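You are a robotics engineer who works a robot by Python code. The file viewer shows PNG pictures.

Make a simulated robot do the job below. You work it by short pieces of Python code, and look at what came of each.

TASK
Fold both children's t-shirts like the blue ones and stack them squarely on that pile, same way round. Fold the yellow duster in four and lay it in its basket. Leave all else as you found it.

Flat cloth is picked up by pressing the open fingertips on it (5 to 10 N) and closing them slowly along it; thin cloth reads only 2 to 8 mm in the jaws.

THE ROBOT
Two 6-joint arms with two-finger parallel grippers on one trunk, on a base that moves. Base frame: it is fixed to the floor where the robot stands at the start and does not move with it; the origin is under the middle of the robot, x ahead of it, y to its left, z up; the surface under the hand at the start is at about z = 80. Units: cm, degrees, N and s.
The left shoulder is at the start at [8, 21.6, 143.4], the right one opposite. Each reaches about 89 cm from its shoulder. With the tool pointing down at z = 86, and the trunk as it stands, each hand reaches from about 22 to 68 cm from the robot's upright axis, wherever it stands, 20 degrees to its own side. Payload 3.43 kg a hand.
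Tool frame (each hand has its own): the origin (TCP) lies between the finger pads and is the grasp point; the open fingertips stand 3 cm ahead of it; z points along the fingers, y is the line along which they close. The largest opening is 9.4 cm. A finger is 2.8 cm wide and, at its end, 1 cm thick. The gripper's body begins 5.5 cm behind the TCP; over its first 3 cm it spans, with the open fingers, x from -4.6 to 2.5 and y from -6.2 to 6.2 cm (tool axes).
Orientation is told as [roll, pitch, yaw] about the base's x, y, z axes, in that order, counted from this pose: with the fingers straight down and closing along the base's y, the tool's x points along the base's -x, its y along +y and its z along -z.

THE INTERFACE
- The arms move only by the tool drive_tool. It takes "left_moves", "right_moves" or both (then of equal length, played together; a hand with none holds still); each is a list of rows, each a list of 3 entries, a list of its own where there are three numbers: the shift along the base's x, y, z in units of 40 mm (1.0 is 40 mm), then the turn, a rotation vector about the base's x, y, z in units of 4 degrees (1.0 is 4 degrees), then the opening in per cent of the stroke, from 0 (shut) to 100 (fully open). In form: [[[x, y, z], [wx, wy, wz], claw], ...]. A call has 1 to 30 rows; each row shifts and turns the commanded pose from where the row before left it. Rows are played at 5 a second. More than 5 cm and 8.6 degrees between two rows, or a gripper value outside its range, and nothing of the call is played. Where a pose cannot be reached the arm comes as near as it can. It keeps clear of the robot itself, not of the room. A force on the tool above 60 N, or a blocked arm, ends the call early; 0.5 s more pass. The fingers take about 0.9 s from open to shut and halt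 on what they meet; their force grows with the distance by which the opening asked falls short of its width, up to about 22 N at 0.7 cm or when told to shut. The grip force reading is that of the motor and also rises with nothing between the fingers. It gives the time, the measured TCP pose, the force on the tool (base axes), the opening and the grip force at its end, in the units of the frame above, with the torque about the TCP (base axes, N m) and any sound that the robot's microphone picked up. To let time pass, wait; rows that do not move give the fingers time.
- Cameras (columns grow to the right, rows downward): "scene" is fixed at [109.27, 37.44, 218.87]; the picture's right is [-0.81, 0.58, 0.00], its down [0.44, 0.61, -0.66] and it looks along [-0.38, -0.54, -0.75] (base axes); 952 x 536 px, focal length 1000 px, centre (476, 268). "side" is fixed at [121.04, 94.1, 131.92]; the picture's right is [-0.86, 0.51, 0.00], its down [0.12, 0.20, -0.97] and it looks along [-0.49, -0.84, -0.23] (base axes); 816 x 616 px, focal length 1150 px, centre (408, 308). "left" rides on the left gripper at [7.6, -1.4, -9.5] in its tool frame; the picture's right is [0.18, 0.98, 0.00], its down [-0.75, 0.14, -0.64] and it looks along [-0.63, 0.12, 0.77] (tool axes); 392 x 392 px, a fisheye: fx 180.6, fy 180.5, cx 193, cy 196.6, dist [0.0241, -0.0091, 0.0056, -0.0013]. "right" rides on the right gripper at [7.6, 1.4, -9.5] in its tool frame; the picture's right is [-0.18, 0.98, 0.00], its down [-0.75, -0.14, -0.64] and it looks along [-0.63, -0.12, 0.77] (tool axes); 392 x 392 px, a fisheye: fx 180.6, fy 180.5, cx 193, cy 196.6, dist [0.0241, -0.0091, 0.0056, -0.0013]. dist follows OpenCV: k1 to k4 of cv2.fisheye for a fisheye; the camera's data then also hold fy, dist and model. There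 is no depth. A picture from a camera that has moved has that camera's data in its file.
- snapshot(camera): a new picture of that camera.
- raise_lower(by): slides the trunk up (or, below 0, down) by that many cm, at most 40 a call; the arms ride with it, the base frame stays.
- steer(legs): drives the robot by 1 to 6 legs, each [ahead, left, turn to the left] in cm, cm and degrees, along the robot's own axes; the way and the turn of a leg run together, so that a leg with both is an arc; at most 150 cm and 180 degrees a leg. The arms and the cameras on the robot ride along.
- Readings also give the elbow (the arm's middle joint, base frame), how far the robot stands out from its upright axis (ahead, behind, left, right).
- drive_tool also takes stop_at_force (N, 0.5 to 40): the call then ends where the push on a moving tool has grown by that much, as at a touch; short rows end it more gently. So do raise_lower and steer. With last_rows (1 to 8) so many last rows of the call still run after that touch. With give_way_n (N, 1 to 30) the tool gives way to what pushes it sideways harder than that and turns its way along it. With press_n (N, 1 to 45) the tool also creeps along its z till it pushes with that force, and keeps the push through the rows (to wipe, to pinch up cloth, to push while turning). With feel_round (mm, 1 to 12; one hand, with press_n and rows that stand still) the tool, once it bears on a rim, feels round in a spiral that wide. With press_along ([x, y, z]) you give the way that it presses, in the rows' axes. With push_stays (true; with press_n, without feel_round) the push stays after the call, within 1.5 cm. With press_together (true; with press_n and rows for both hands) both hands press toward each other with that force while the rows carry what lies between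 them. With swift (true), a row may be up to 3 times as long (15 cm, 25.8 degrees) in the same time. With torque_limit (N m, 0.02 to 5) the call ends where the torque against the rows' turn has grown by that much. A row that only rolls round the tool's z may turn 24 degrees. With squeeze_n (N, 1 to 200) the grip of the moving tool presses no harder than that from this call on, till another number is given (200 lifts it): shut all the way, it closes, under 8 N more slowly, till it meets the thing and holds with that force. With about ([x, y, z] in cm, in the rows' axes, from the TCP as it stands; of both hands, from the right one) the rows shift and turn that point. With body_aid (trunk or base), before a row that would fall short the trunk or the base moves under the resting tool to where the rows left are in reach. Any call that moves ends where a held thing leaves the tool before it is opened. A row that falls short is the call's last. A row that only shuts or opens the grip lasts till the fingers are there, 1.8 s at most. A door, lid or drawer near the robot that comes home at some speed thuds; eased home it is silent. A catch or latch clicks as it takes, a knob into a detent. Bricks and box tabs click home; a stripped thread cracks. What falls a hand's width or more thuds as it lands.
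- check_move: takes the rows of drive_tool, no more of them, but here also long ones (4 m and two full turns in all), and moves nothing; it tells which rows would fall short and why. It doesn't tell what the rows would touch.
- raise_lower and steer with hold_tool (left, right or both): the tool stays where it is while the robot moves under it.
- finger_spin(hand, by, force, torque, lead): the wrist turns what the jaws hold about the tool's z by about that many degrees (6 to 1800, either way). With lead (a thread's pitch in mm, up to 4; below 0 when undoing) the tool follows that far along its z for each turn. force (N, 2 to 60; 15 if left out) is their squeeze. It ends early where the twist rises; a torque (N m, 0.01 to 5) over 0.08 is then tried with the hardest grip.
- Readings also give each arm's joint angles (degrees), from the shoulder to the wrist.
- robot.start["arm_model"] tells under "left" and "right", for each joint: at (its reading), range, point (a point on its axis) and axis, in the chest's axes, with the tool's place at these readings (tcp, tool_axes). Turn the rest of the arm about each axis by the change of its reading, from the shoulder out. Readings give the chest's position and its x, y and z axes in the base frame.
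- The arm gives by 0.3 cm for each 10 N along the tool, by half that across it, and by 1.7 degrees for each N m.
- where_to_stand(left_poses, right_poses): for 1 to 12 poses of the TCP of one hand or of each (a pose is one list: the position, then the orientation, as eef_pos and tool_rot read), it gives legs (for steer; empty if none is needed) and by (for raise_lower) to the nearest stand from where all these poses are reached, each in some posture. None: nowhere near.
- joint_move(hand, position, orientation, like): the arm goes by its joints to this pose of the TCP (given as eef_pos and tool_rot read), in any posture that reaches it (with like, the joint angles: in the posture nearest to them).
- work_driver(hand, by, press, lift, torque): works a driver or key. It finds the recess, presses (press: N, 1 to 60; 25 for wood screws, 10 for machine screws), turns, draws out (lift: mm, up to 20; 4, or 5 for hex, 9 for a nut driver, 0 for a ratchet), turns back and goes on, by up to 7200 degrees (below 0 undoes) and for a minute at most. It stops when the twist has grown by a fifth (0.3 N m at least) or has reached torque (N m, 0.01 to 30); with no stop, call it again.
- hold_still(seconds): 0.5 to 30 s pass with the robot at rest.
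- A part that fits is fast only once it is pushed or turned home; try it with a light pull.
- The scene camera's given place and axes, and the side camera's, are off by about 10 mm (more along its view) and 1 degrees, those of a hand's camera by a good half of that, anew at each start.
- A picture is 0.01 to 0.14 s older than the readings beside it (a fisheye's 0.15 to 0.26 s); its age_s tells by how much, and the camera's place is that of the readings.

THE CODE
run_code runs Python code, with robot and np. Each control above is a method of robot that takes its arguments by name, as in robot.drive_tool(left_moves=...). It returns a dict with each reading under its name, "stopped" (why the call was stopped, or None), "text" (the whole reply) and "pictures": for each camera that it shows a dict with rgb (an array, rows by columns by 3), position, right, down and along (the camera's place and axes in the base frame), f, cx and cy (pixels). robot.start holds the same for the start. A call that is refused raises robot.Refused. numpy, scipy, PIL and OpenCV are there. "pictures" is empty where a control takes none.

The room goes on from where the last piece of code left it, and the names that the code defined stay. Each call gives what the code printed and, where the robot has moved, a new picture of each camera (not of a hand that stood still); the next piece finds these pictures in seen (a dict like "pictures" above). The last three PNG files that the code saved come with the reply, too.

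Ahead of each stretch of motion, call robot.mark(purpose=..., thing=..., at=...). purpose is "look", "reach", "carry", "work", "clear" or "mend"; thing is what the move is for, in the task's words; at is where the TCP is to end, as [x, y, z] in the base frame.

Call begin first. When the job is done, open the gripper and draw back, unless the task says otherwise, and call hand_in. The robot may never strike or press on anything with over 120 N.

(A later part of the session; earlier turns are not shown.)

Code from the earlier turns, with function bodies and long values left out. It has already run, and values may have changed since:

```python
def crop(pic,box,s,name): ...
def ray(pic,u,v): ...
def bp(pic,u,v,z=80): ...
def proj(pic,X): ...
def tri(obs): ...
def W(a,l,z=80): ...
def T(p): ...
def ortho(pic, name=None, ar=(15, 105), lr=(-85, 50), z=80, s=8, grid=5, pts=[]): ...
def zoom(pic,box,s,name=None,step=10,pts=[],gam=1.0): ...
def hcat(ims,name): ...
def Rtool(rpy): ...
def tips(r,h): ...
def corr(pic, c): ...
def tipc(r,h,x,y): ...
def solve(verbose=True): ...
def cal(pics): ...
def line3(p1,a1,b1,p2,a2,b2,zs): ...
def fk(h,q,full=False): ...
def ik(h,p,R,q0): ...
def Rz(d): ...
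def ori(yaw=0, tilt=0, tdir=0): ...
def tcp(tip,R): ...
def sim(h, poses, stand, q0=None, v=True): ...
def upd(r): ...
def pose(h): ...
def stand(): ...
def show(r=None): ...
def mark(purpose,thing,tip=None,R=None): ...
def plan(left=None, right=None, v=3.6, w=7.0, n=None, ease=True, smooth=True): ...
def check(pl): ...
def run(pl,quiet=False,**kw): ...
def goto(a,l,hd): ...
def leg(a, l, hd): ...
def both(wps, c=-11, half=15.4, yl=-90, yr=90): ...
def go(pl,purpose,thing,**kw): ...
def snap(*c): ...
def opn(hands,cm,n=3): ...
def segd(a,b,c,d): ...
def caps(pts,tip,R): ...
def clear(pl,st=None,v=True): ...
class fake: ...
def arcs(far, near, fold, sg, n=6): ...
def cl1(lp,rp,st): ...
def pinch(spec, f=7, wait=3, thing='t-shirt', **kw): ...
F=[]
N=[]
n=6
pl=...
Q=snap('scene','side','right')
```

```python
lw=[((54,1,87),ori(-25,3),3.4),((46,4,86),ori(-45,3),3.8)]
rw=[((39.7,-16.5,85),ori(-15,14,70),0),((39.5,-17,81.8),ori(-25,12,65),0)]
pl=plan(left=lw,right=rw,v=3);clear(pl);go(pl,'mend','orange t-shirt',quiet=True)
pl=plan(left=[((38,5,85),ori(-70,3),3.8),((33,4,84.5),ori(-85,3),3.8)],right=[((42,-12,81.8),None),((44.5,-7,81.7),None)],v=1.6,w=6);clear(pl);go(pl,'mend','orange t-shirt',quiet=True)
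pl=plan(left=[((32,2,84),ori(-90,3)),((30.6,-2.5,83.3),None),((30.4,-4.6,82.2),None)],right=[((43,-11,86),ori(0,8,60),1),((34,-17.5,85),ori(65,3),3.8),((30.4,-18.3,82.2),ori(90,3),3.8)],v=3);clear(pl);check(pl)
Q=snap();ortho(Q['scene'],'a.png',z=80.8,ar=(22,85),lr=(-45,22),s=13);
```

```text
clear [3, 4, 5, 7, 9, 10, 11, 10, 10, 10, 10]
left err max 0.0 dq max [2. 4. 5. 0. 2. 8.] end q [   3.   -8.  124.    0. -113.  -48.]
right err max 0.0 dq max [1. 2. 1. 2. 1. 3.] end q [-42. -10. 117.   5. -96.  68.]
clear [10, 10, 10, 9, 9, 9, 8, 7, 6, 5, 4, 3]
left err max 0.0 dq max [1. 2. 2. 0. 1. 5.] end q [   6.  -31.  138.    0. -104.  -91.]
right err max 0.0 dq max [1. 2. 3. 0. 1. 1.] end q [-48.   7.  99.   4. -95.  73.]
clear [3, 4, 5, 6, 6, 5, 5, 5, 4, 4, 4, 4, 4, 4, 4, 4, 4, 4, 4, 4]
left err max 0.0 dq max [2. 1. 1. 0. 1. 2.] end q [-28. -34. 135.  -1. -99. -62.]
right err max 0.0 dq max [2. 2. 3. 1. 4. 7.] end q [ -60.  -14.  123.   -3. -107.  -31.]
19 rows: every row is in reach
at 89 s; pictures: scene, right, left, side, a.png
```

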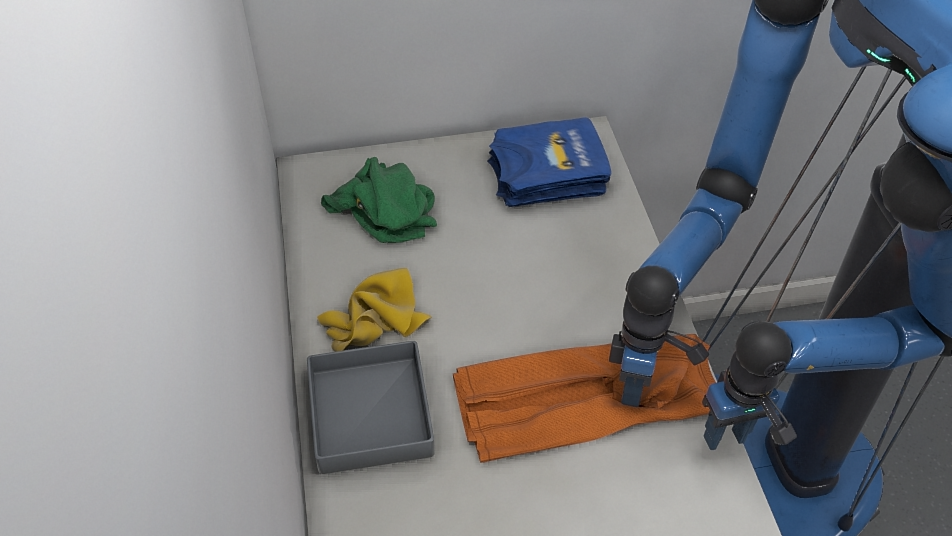

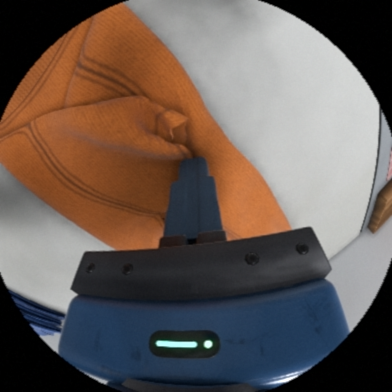

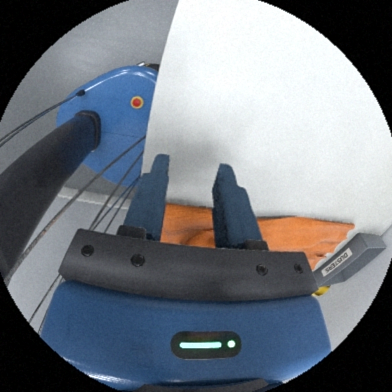

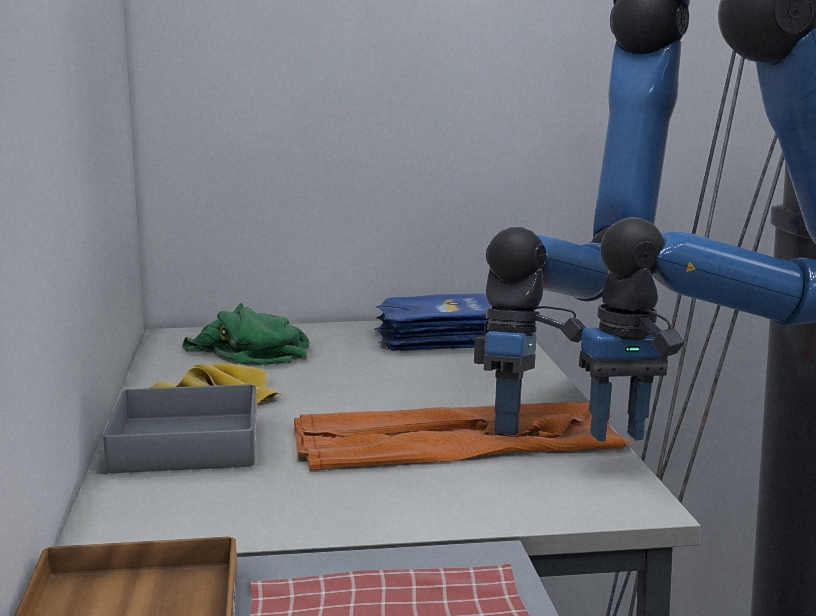

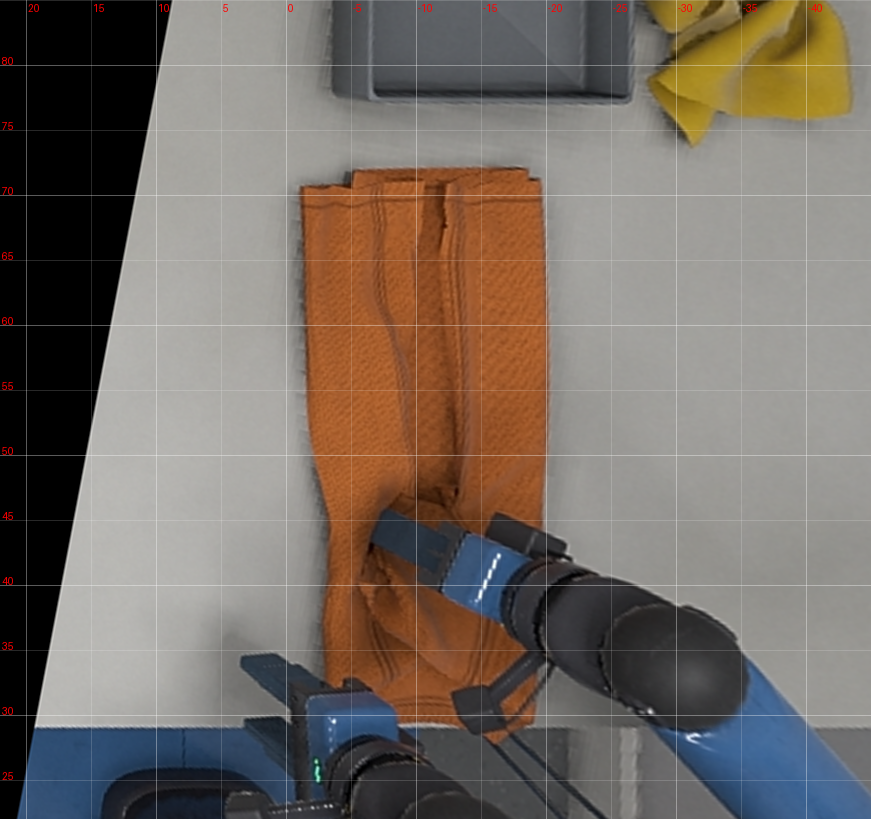

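```python
pl=plan(left=[((32,2,84),ori(-90,3)),((30.6,-2.5,83.3),None),((30.4,-4.4,82.2),None)],right=[((43,-11,86),ori(0,8,60),1),((34,-17.5,85),ori(65,3),3.8),((30.4,-18,82.2),ori(90,3),3.8)],v=3);go(pl,'reach','orange t-shirt')
Q=snap('left','right');ortho(Q['left'],'a.png',z=80.6,ar=(24,48),lr=(-24,4),s=20);ortho(Q['right'],'b.png',z=80.6,ar=(24,48),lr=(-24,4),s=20);
```

```text
left tip [30.4 -4.4 82.2] z [ 0.05  0.   -1.  ] x [-0.  1.  0.] open 3.75 gf 0.1 F [1.2, 0.7, 1.5] q [-28. -34. 135.  -2. -99. -62.]
right tip [ 30.3 -18.   82.2] z [ 0.05  0.   -1.  ] x [ 0. -1. -0.] open 3.81 gf 0.2 F [0.4, 0.7, 0.6] q [ -60.  -14.  123.   -2. -107.  -31.]
stand [ 8.00e+00 -1.91e+01 -1.00e-01  1.35e+02] t 93.2
at 93 s; pictures: scene, right, left, side, a.png, b.png
```

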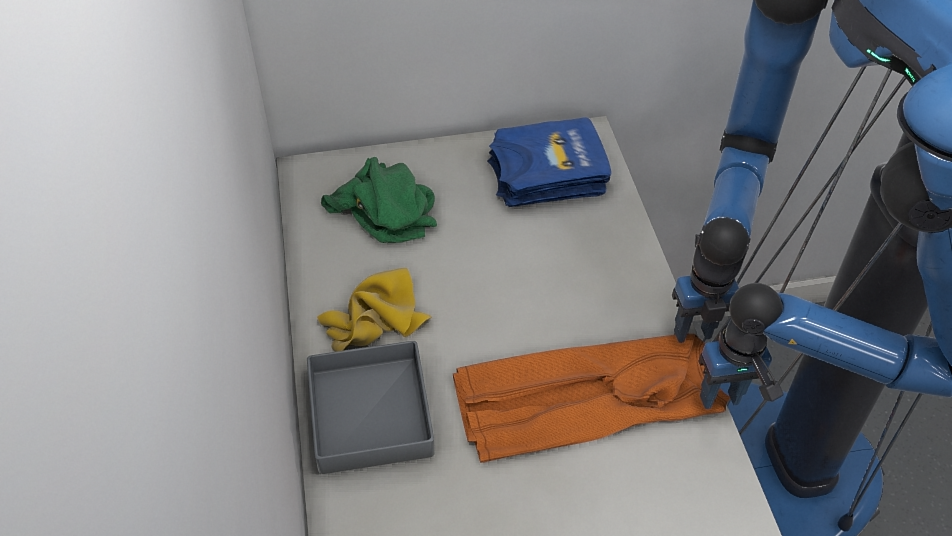

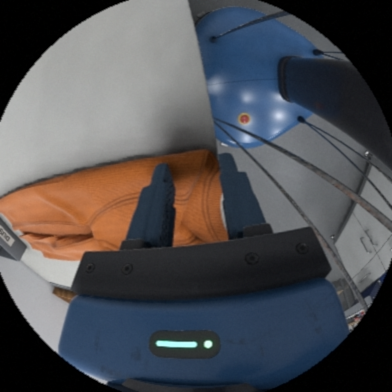

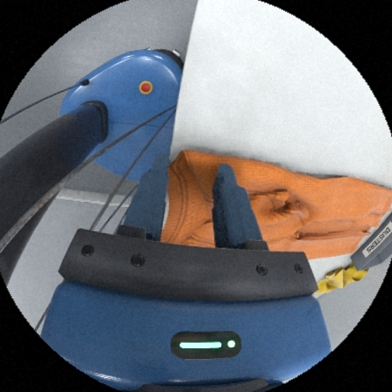

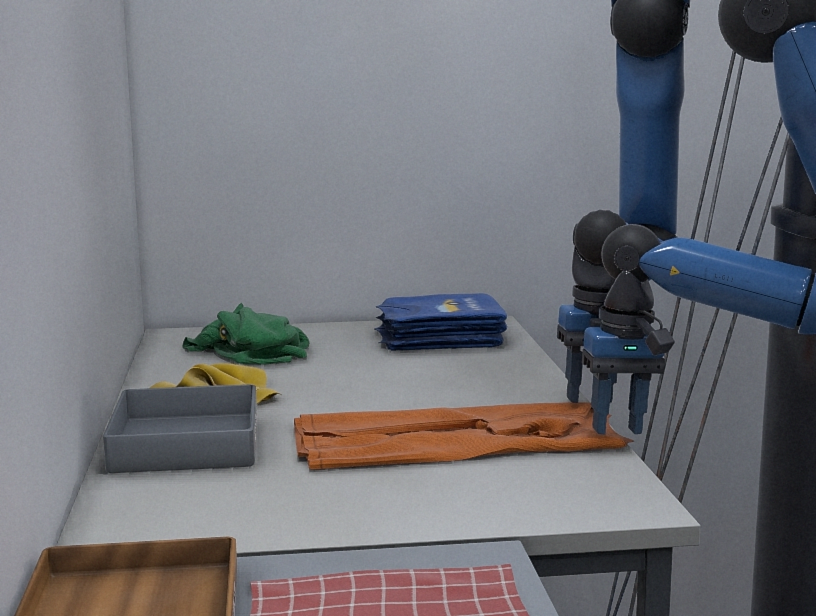

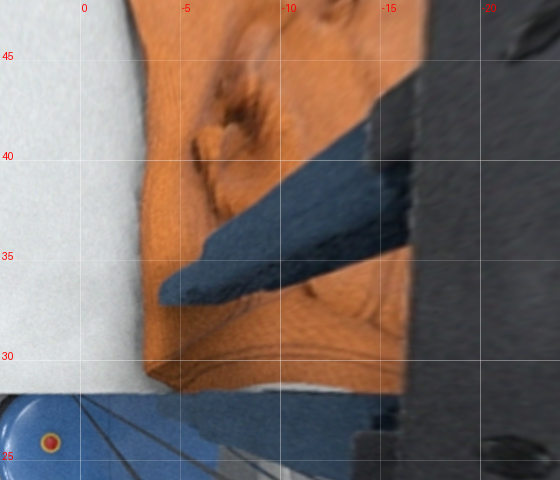

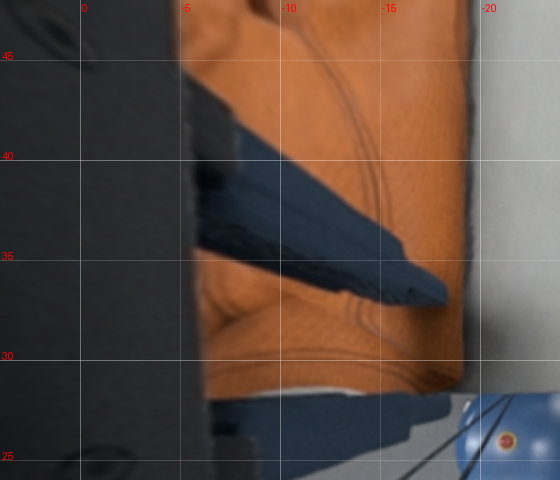

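```python
pinch({'left':((-.4,-.1,-1.4),(1.6,0,0)),'right':((-.6,.2,-1.4),(1.6,0,0))},thing='orange t-shirt');
```

```text
left tip [31.6 -4.5 80.4] z [ 0.06  0.   -1.  ] x [-0.  1.  0.] open 0.34 gf 21.9 F [-1.7, -1.1, 7.6] q [-26. -32. 131.  -2. -97. -64.]
right tip [ 31.3 -17.8  80.4] z [ 0.05  0.   -1.  ] x [ 0. -1. -0.] open 0.47 gf 5.5 F [-2.9, 2.7, 7.0] q [ -58.  -13.  119.   -2. -104.  -33.]
stand [ 7.90e+00 -1.92e+01 -1.00e-01  1.35e+02] t 101.2
at 101 s; pictures: scene, right, left, side
```

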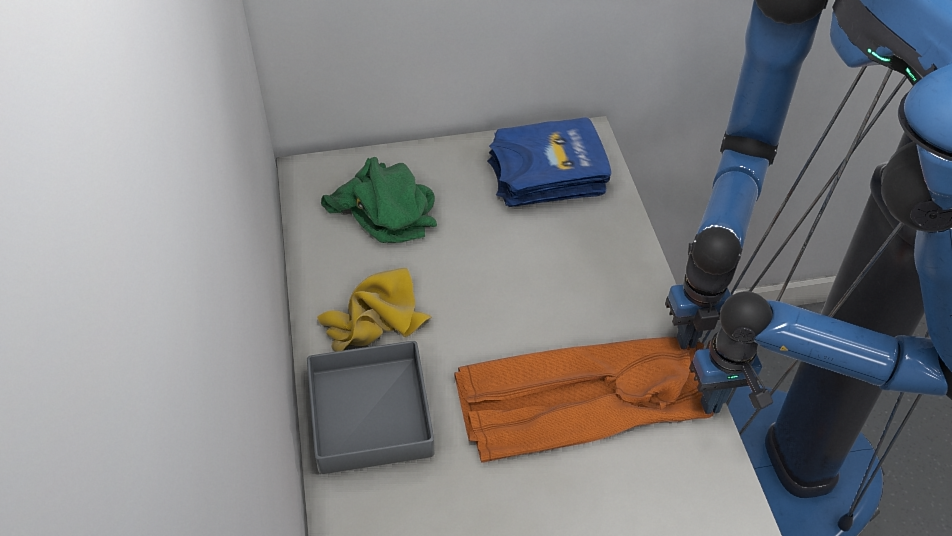

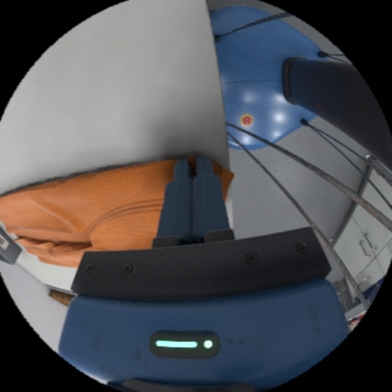

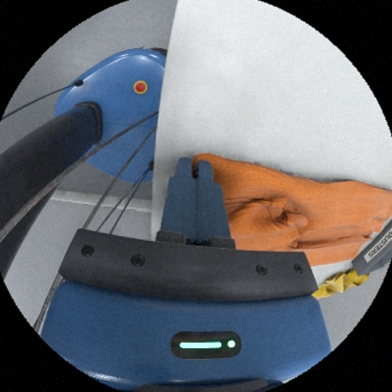

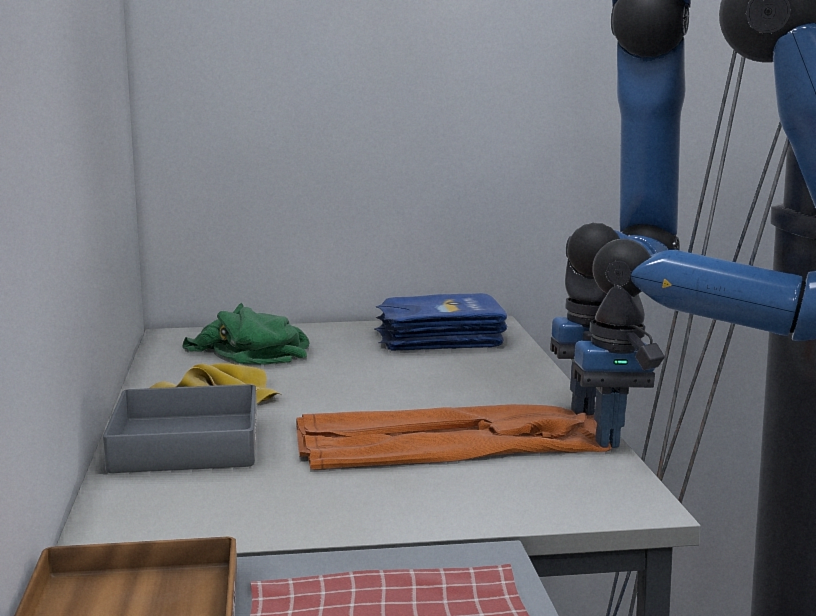

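```python
wp=[(33,85,8),(38,91.5,22),(45,96,34),(52,96.5,36),(60,92.5,24),(66,87,10),(68.6,83,3)]
lw=[((w[0]+.15,-4.5+.6*i/6,w[1]),ori(-90,w[2])) for i,w in enumerate(wp)];rw=[((w[0]-.15,-17.8+.6*i/6,w[1]),ori(90,w[2])) for i,w in enumerate(wp)]
pl=plan(left=lw,right=rw,v=2.6,w=6);clear(pl);go(pl,'work','orange t-shirt')
Q=snap();ortho(Q['scene'],'a.png',z=81.5,ar=(40,80),lr=(-30,10),s=20);zoom(Q['side'],(270,370,520,490),4,'b.png',step=20,gam=.8)
```

```text
clear [4, 4, 4, 4, 4, 4, 4, 4, 4, 4, 4, 4, 4, 4, 4, 4, 4, 4, 4, 4, 4, 4]
left err max 1.1 dq max [ 3.  6. 10.  2.  4.  3.] end q [ -7.  28.  72.  -0. -97. -83.]
right err max 0.0 dq max [ 4.  4. 10.  4.  3.  3.] end q [-25.  37.  57.  -1. -91. -65.]
NOT RUN left hand would fall short: row 6, 7, 8 (row 6: joint 3 at its end (1 is at the shoulder); short by 0.9 cm and 2.0 degrees; another posture of the arm reaches the last pose; with body_aid the robot looks for a place from which the rows are in reach)
Traceback (most recent call last):
  File "code41", line 4, in <module>
    pl=plan(left=lw,right=rw,v=2.6,w=6);clear(pl);go(pl,'work','orange t-shirt')
                                                  ~~^^^^^^^^^^^^^^^^^^^^^^^^^^^^
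  File "code14", line 6, in go
    if not t['text'].startswith('every row is in reach'): print('NOT RUN',t['text']);raise SystemError('unreachable')
                                                                                     ^^^^^^^^^^^^^^^^^^^^^^^^^^^^^^^^
SystemError: unreachable
at 101 s; pictures: scene, side
```

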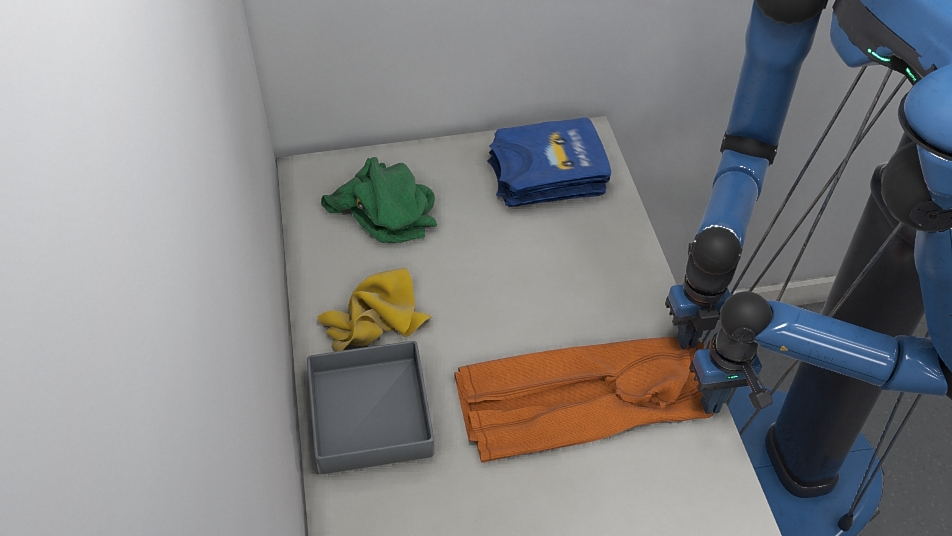

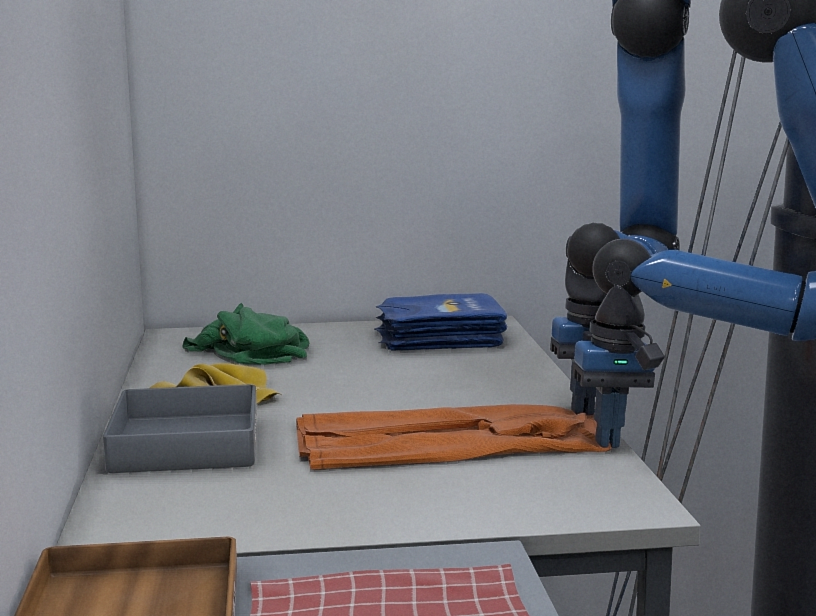

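```python
wp=[(33.5,84.5,6),(39,90,15),(45.5,94,25),(52.5,95.3,28),(60,92,20),(66,87,10),(68.6,83,3)]
lw=[((w[0]+.15,-4.5+.6*i/6,w[1]),ori(-90,w[2])) for i,w in enumerate(wp)];rw=[((w[0]-.15,-17.8+.6*i/6,w[1]),ori(90,w[2])) for i,w in enumerate(wp)]
pl=plan(left=lw,right=rw,v=2.6,w=6);clear(pl);go(pl,'work','orange t-shirt')
Q=snap();ortho(Q['scene'],'a.png',z=81.5,ar=(40,80),lr=(-30,10),s=20);zoom(Q['side'],(270,370,520,490),4,'b.png',step=20,gam=.8)
```

```text
clear [4, 4, 4, 4, 4, 4, 4, 4, 4, 4, 4, 4, 4, 4, 4, 4, 4, 4, 4, 4, 4]
left err max 0.0 dq max [2. 5. 9. 1. 3. 2.] end q [ -7.  28.  72.  -0. -97. -83.]
right err max 0.0 dq max [ 3.  4. 10.  3.  3.  3.] end q [-25.  37.  57.  -1. -91. -65.]
left tip [68.8 -3.8 82.7] z [ 0.05  0.   -1.  ] x [-0.  1.  0.] open 0.31 gf 21.9 F [-0.1, -0.6, 0.2] q [ -7.  27.  72.  -0. -97. -83.]
right tip [ 68.6 -17.1  82.8] z [ 0.05 -0.   -1.  ] x [-0. -1.  0.] open 0.43 gf 4.5 F [-0.7, 1.3, 2.1] q [-25.  37.  57.  -1. -91. -65.]
stand [ 8.00e+00 -1.91e+01 -1.00e-01  1.35e+02] t 105.7
at 106 s; pictures: scene, right, left, side, a.png, b.png
```

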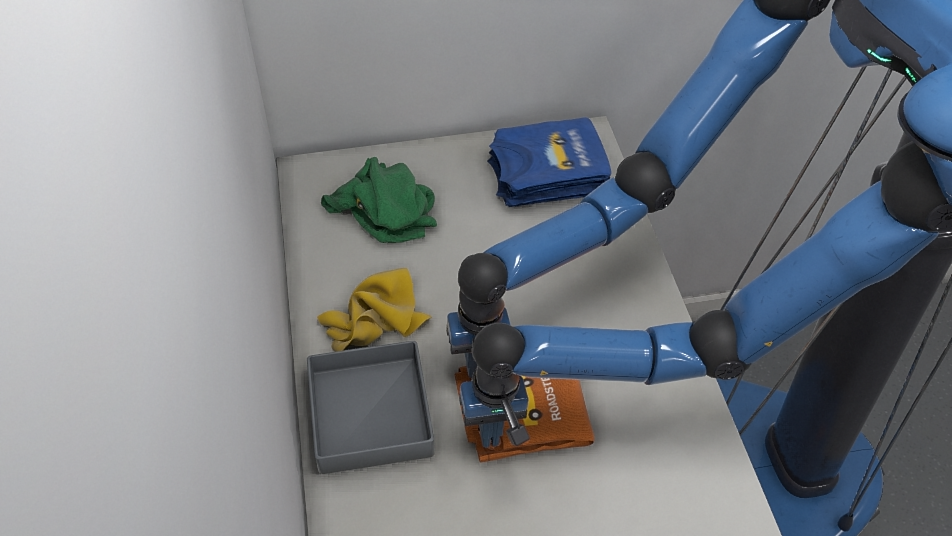

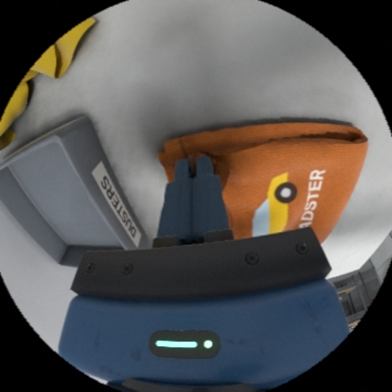

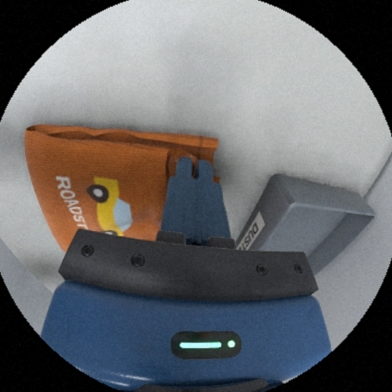

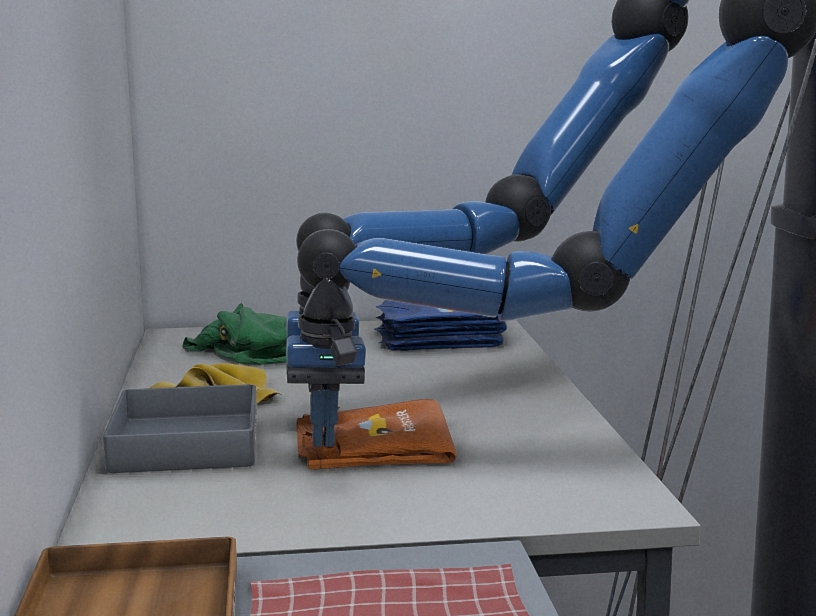

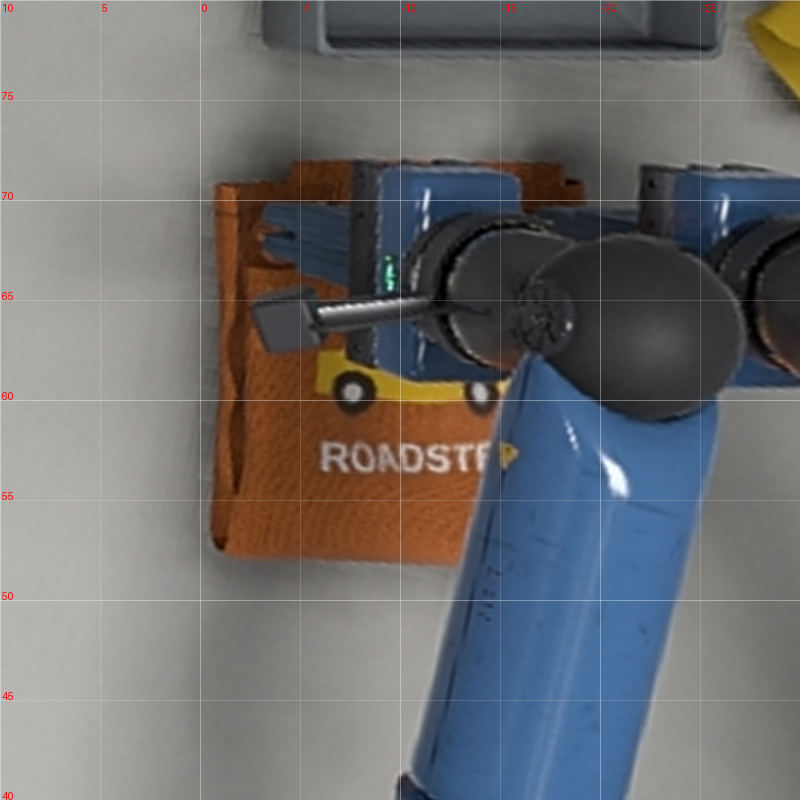

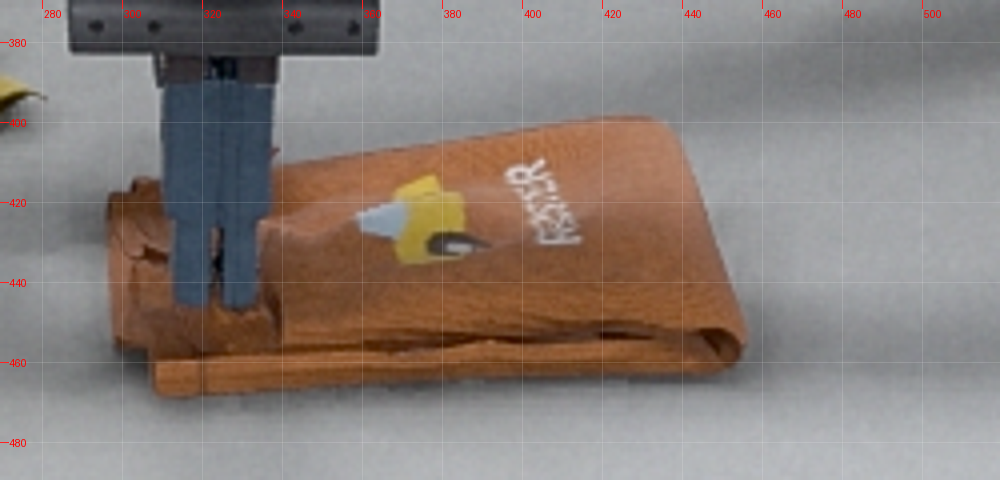

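```python
pl=plan(left=[((68.5,-3.8,83.2),None,3),((68.2,-3.8,83.6),None,6)],right=[((68.3,-17.1,83.3),None,3),((68.0,-17.1,83.7),None,6)],n=4,ease=False);go(pl,'clear','orange t-shirt')
Q=snap('scene','side','left','right');zoom(Q['side'],(270,370,420,490),6,'b.png',step=20,gam=.8)
hcat([zoom(Q['left'],(110,110,270,260),4,step=20),zoom(Q['right'],(120,110,280,260),4,step=20)],'c.png')
```

```text
left tip [68.2 -3.8 83.6] z [ 0.05  0.   -1.  ] x [-0.  1.  0.] open 6.01 gf 0.0 F [1.7, 0.3, -0.3] q [ -7.  26.  75.  -0. -99. -83.]
right tip [ 67.9 -17.1  83.7] z [ 0.05 -0.   -1.  ] x [-0. -1. -0.] open 5.98 gf 0.0 F [0.9, 0.6, 1.0] q [-25.  35.  61.  -1. -93. -65.]
stand [ 8.10e+00 -1.91e+01 -1.00e-01  1.35e+02] t 109.8
at 110 s; pictures: scene, right, left, side, b.png, c.png
```

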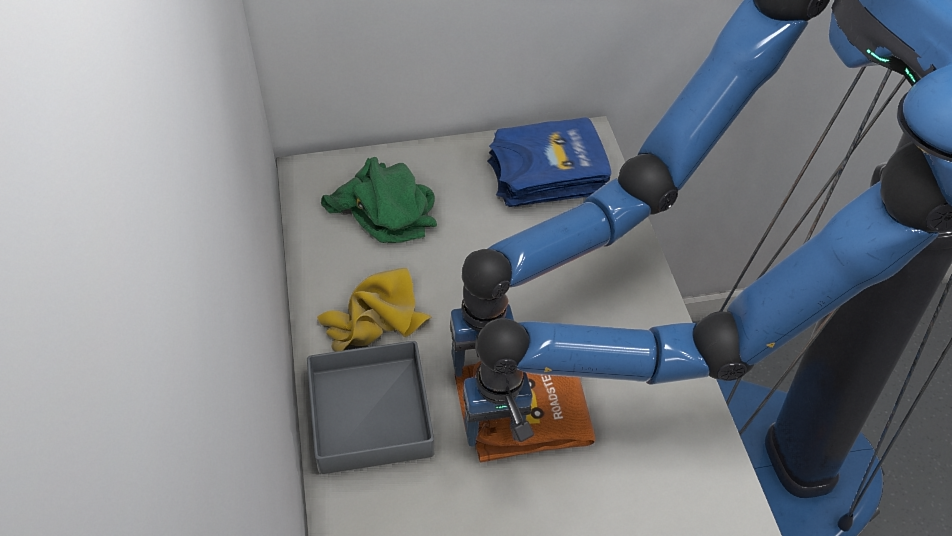

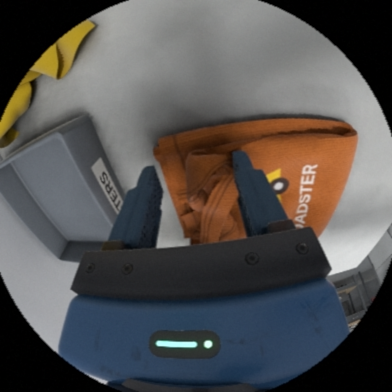

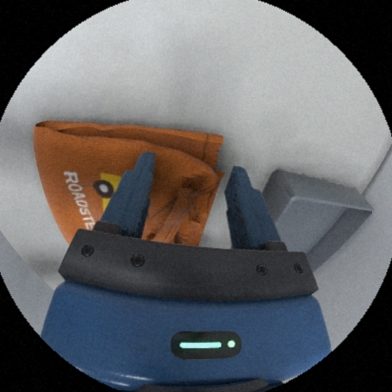

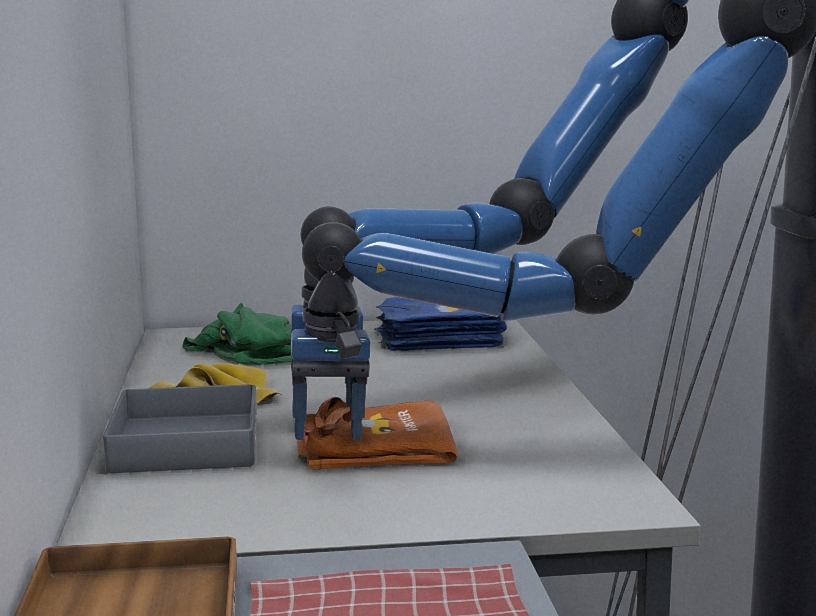

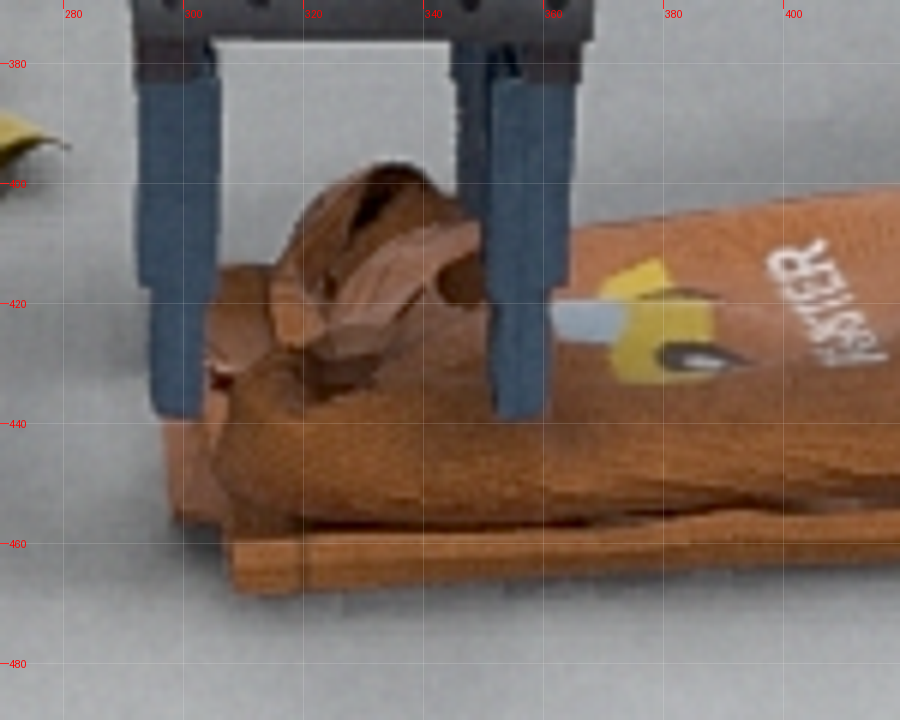

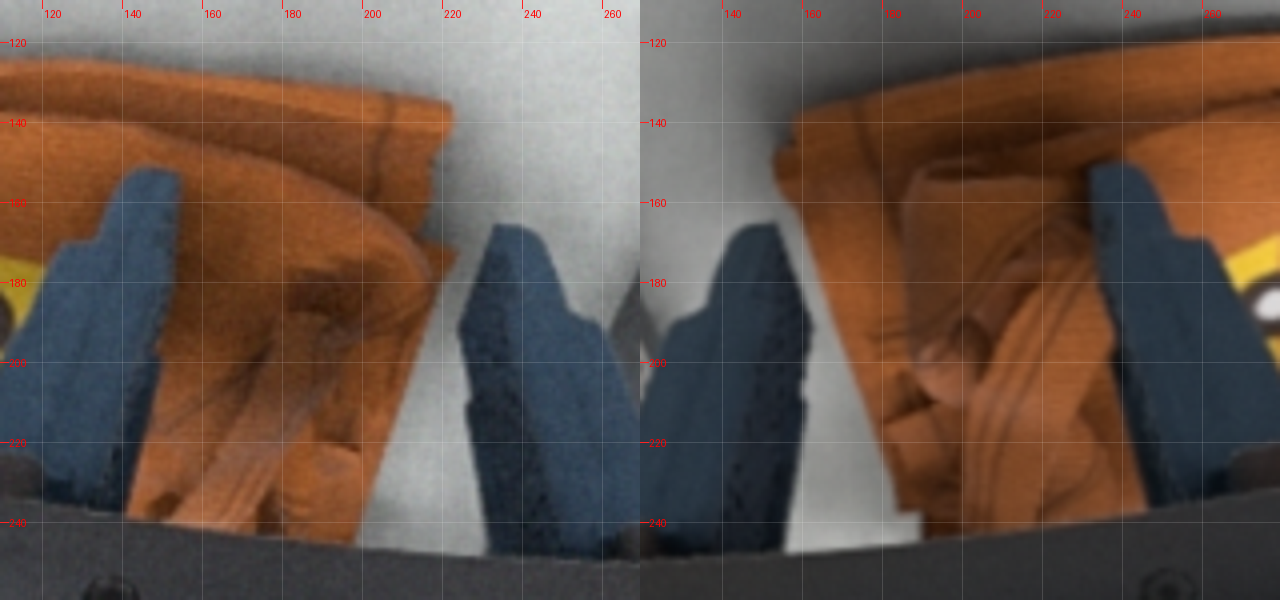

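```python
Rl=ori(-90,7,-90);Rr=ori(90,7,90)
pl=plan(left=[((66,-4.2,85.4),None,3),((62.8,-4.9,84.6),Rl,0),((62.3,-5,82.15),None,0)],right=[((65.5,-17,85.6),None,3),((62.3,-16.5,84.8),Rr,0),((61.8,-16.4,82.15),None,0)],v=1.7);clear(pl);go(pl,'mend','orange t-shirt',quiet=True)
pl=plan(left=[((67,-5,82.0),None),((73.7,-5,81.7),ori(-90,8,-55)),((73.5,-4.5,84),None)],right=[((66.7,-16.4,82.0),None),((73.7,-16.4,81.7),ori(90,10,40)),((73.5,-17,84),None)],v=1.4);clear(pl);go(pl,'mend','orange t-shirt')
Q=snap('scene','side','left','right');zoom(Q['side'],(270,370,480,490),5,'b.png',step=20,gam=.8)
hcat([zoom(Q['left'],(10,100,270,260),2.5,step=20),zoom(Q['right'],(120,100,380,260),2.5,step=20)],'c.png')
```

```text
clear [4, 4, 3, 4, 4, 5, 5, 4]
left err max 0.0 dq max [1. 2. 4. 4. 2. 0.] end q [  -6.   18.   85.    7. -103.  -83.]
right err max 0.0 dq max [1. 3. 5. 4. 3. 0.] end q [-25.  25.  75.   6. -97. -64.]
clear [4, 4, 4, 4, 4, 4, 4, 4, 4, 4, 4, 5, 5]
left err max 0.0 dq max [0. 3. 5. 0. 3. 0.] end q [ -4.  35.  61.   6. -91. -85.]
right err max 0.0 dq max [1. 3. 5. 1. 4. 1.] end q [-21.  41.  51.   3. -82. -69.]
left tip [73.4 -4.5 84. ] z [ 0.08 -0.12 -0.99] x [ 0.    0.99 -0.12] open 0.0 gf 17.1 F [0.7, -1.4, -0.7] q [ -4.  35.  62.   6. -92. -85.]
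right tip [ 73.5 -17.1  84. ] z [ 0.13  0.12 -0.98] x [ 0.01 -0.99 -0.11] open 0.0 gf 15.3 F [0.1, -0.3, 0.5] q [-21.  41.  51.   4. -82. -69.]
stand [ 8.00e+00 -1.91e+01 -1.00e-01  1.35e+02] t 114.5
at 115 s; pictures: scene, right, left, side, b.png, c.png
```

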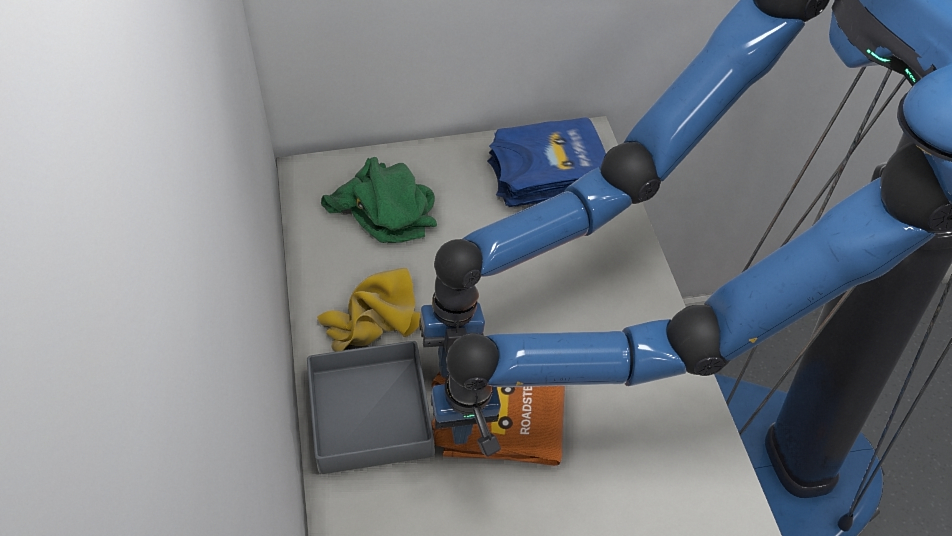

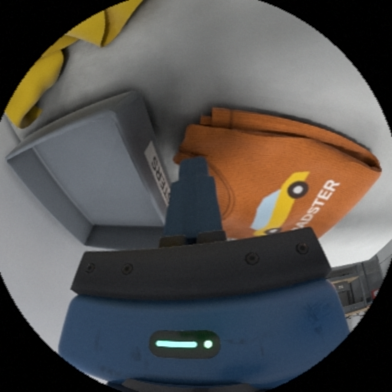

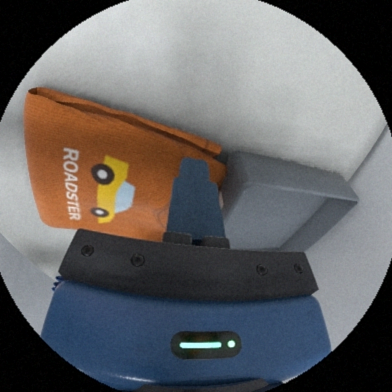

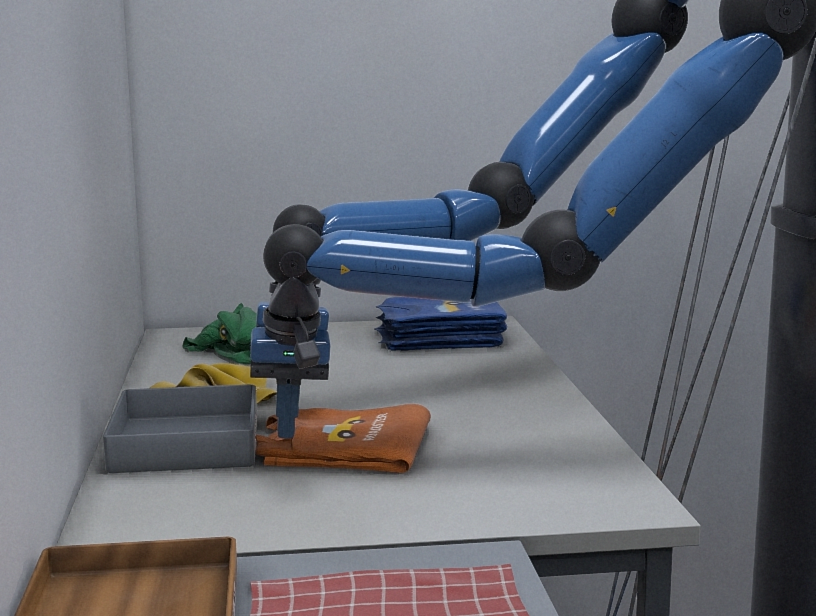

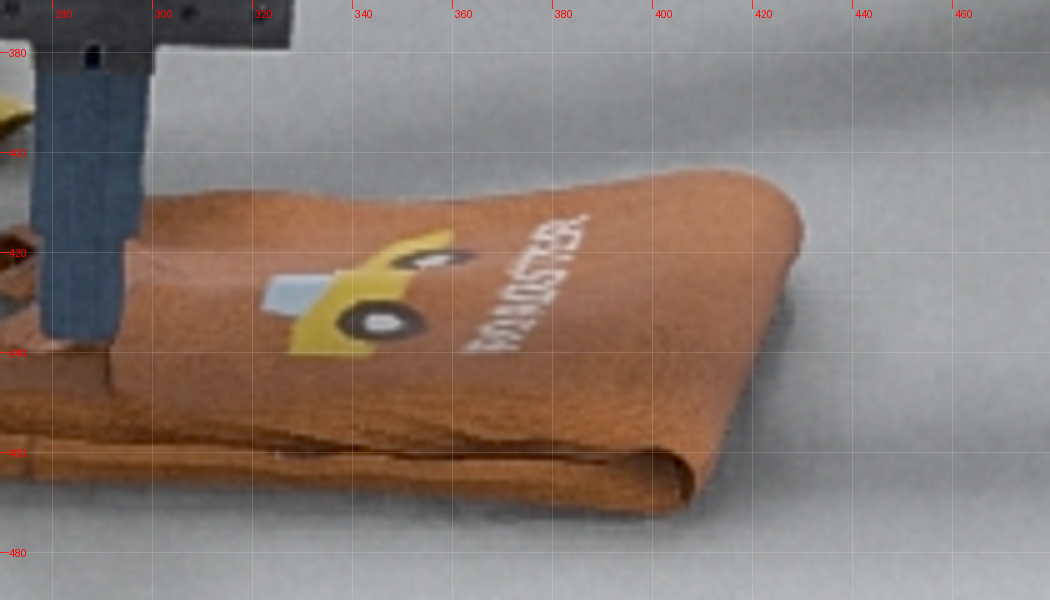

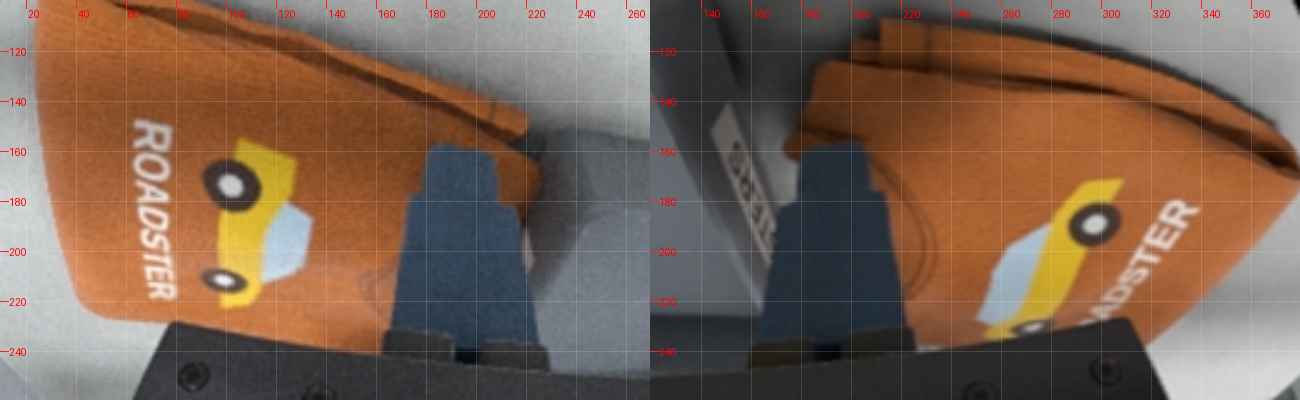

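```python
ortho(Q['scene'],'a.png',z=81.3,ar=(45,85),lr=(-30,10),s=16);ortho(Q['left'],'b.png',z=81.3,ar=(45,85),lr=(-30,10),s=16);ortho(Q['right'],'c.png',z=81.3,ar=(45,85),lr=(-30,10),s=16);
for n,ob in dict(fL=[(Q['scene'],562,460),(Q['side'],408.5,466),(Q['left'],25,92)],w=[(Q['scene'],505,423.5),(Q['side'],345.5,434),(Q['left'],101.5,174)]).items():
    X,e=tri(ob);print(n,T(X).round(1),e)
```

```text
fL [58.1  1.3 81.3] [array([-0.6,  0.4]), array([ 2.8, -2.6]), array([ 3.6, -1.7])]
w [65.6 -6.1 83.1] [array([ 0.2, -0.9]), array([ 0.5, -0.8]), array([ 1.3, -2.3])]
at 115 s; pictures: a.png, b.png, c.png
```

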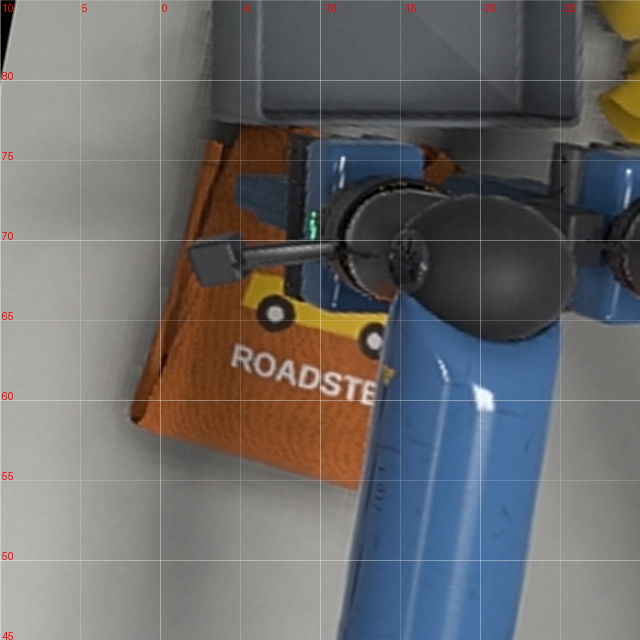

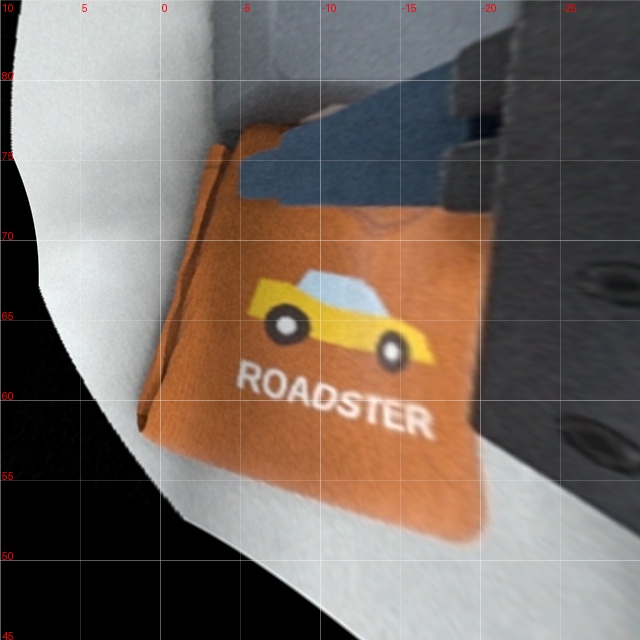

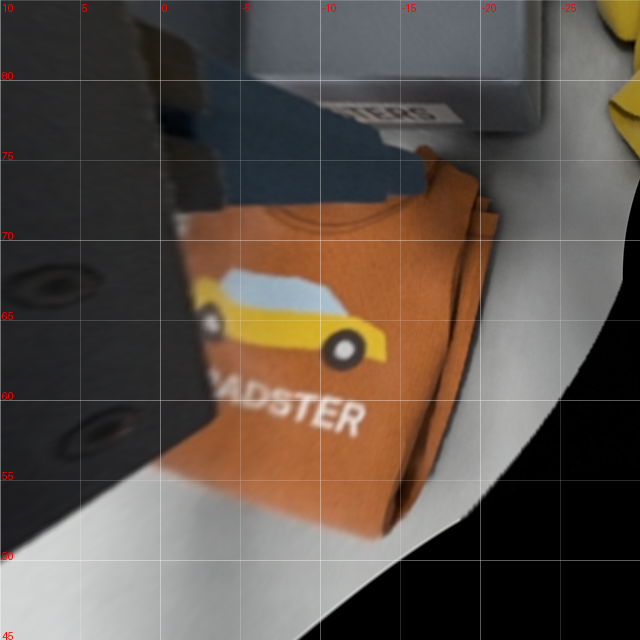

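```python
Rg=ori(75,10,-15)
pl=plan(left=[((70,0,88),ori(-85,6),1),((62,7,89),ori(-75,5),3),((58,9,89),ori(-70,5),3)],right=[((69,-15,87.5),ori(85,10,20),2),((59,-9,87),ori(77,10,-10),4.6),((56.4,-7.7,84.2),Rg,4.6)],v=3);clear(pl)
pl={'right':pl['right'],'left':pl['left']};go(pl,'reach','orange t-shirt')
Q=snap('scene','side','left','right');ortho(Q['right'],'b.png',z=81.5,ar=(45,85),lr=(-30,10),s=16);ortho(Q['left'],'c.png',z=81.5,ar=(45,85),lr=(-30,10),s=16);
```

```text
clear [5, 6, 6, 6, 6, 6, 5, 5, 5, 6, 6]
left err max 0.0 dq max [2. 3. 7. 3. 4. 1.] end q [   9.   12.  107.    1. -114.  -79.]
right err max 0.0 dq max [3. 2. 7. 2. 4. 5.] end q [-43.  24.  80.  -9. -98. -34.]
left tip [58.  9. 89.] z [ 0.08  0.   -1.  ] x [-0.34  0.94 -0.03] open 2.94 gf 0.0 F [-0.5, -0.5, 0.0] q [   9.   12.  107.    1. -114.  -79.]
right tip [56.4 -7.7 84.2] z [ 0.17 -0.05 -0.98] x [-0.26 -0.96  0.  ] open 4.59 gf 0.1 F [-0.7, 0.4, 1.9] q [-43.  24.  80.  -9. -98. -33.]
stand [ 8.10e+00 -1.91e+01 -1.00e-01  1.35e+02] t 117.1
at 117 s; pictures: scene, right, left, side, b.png, c.png
```

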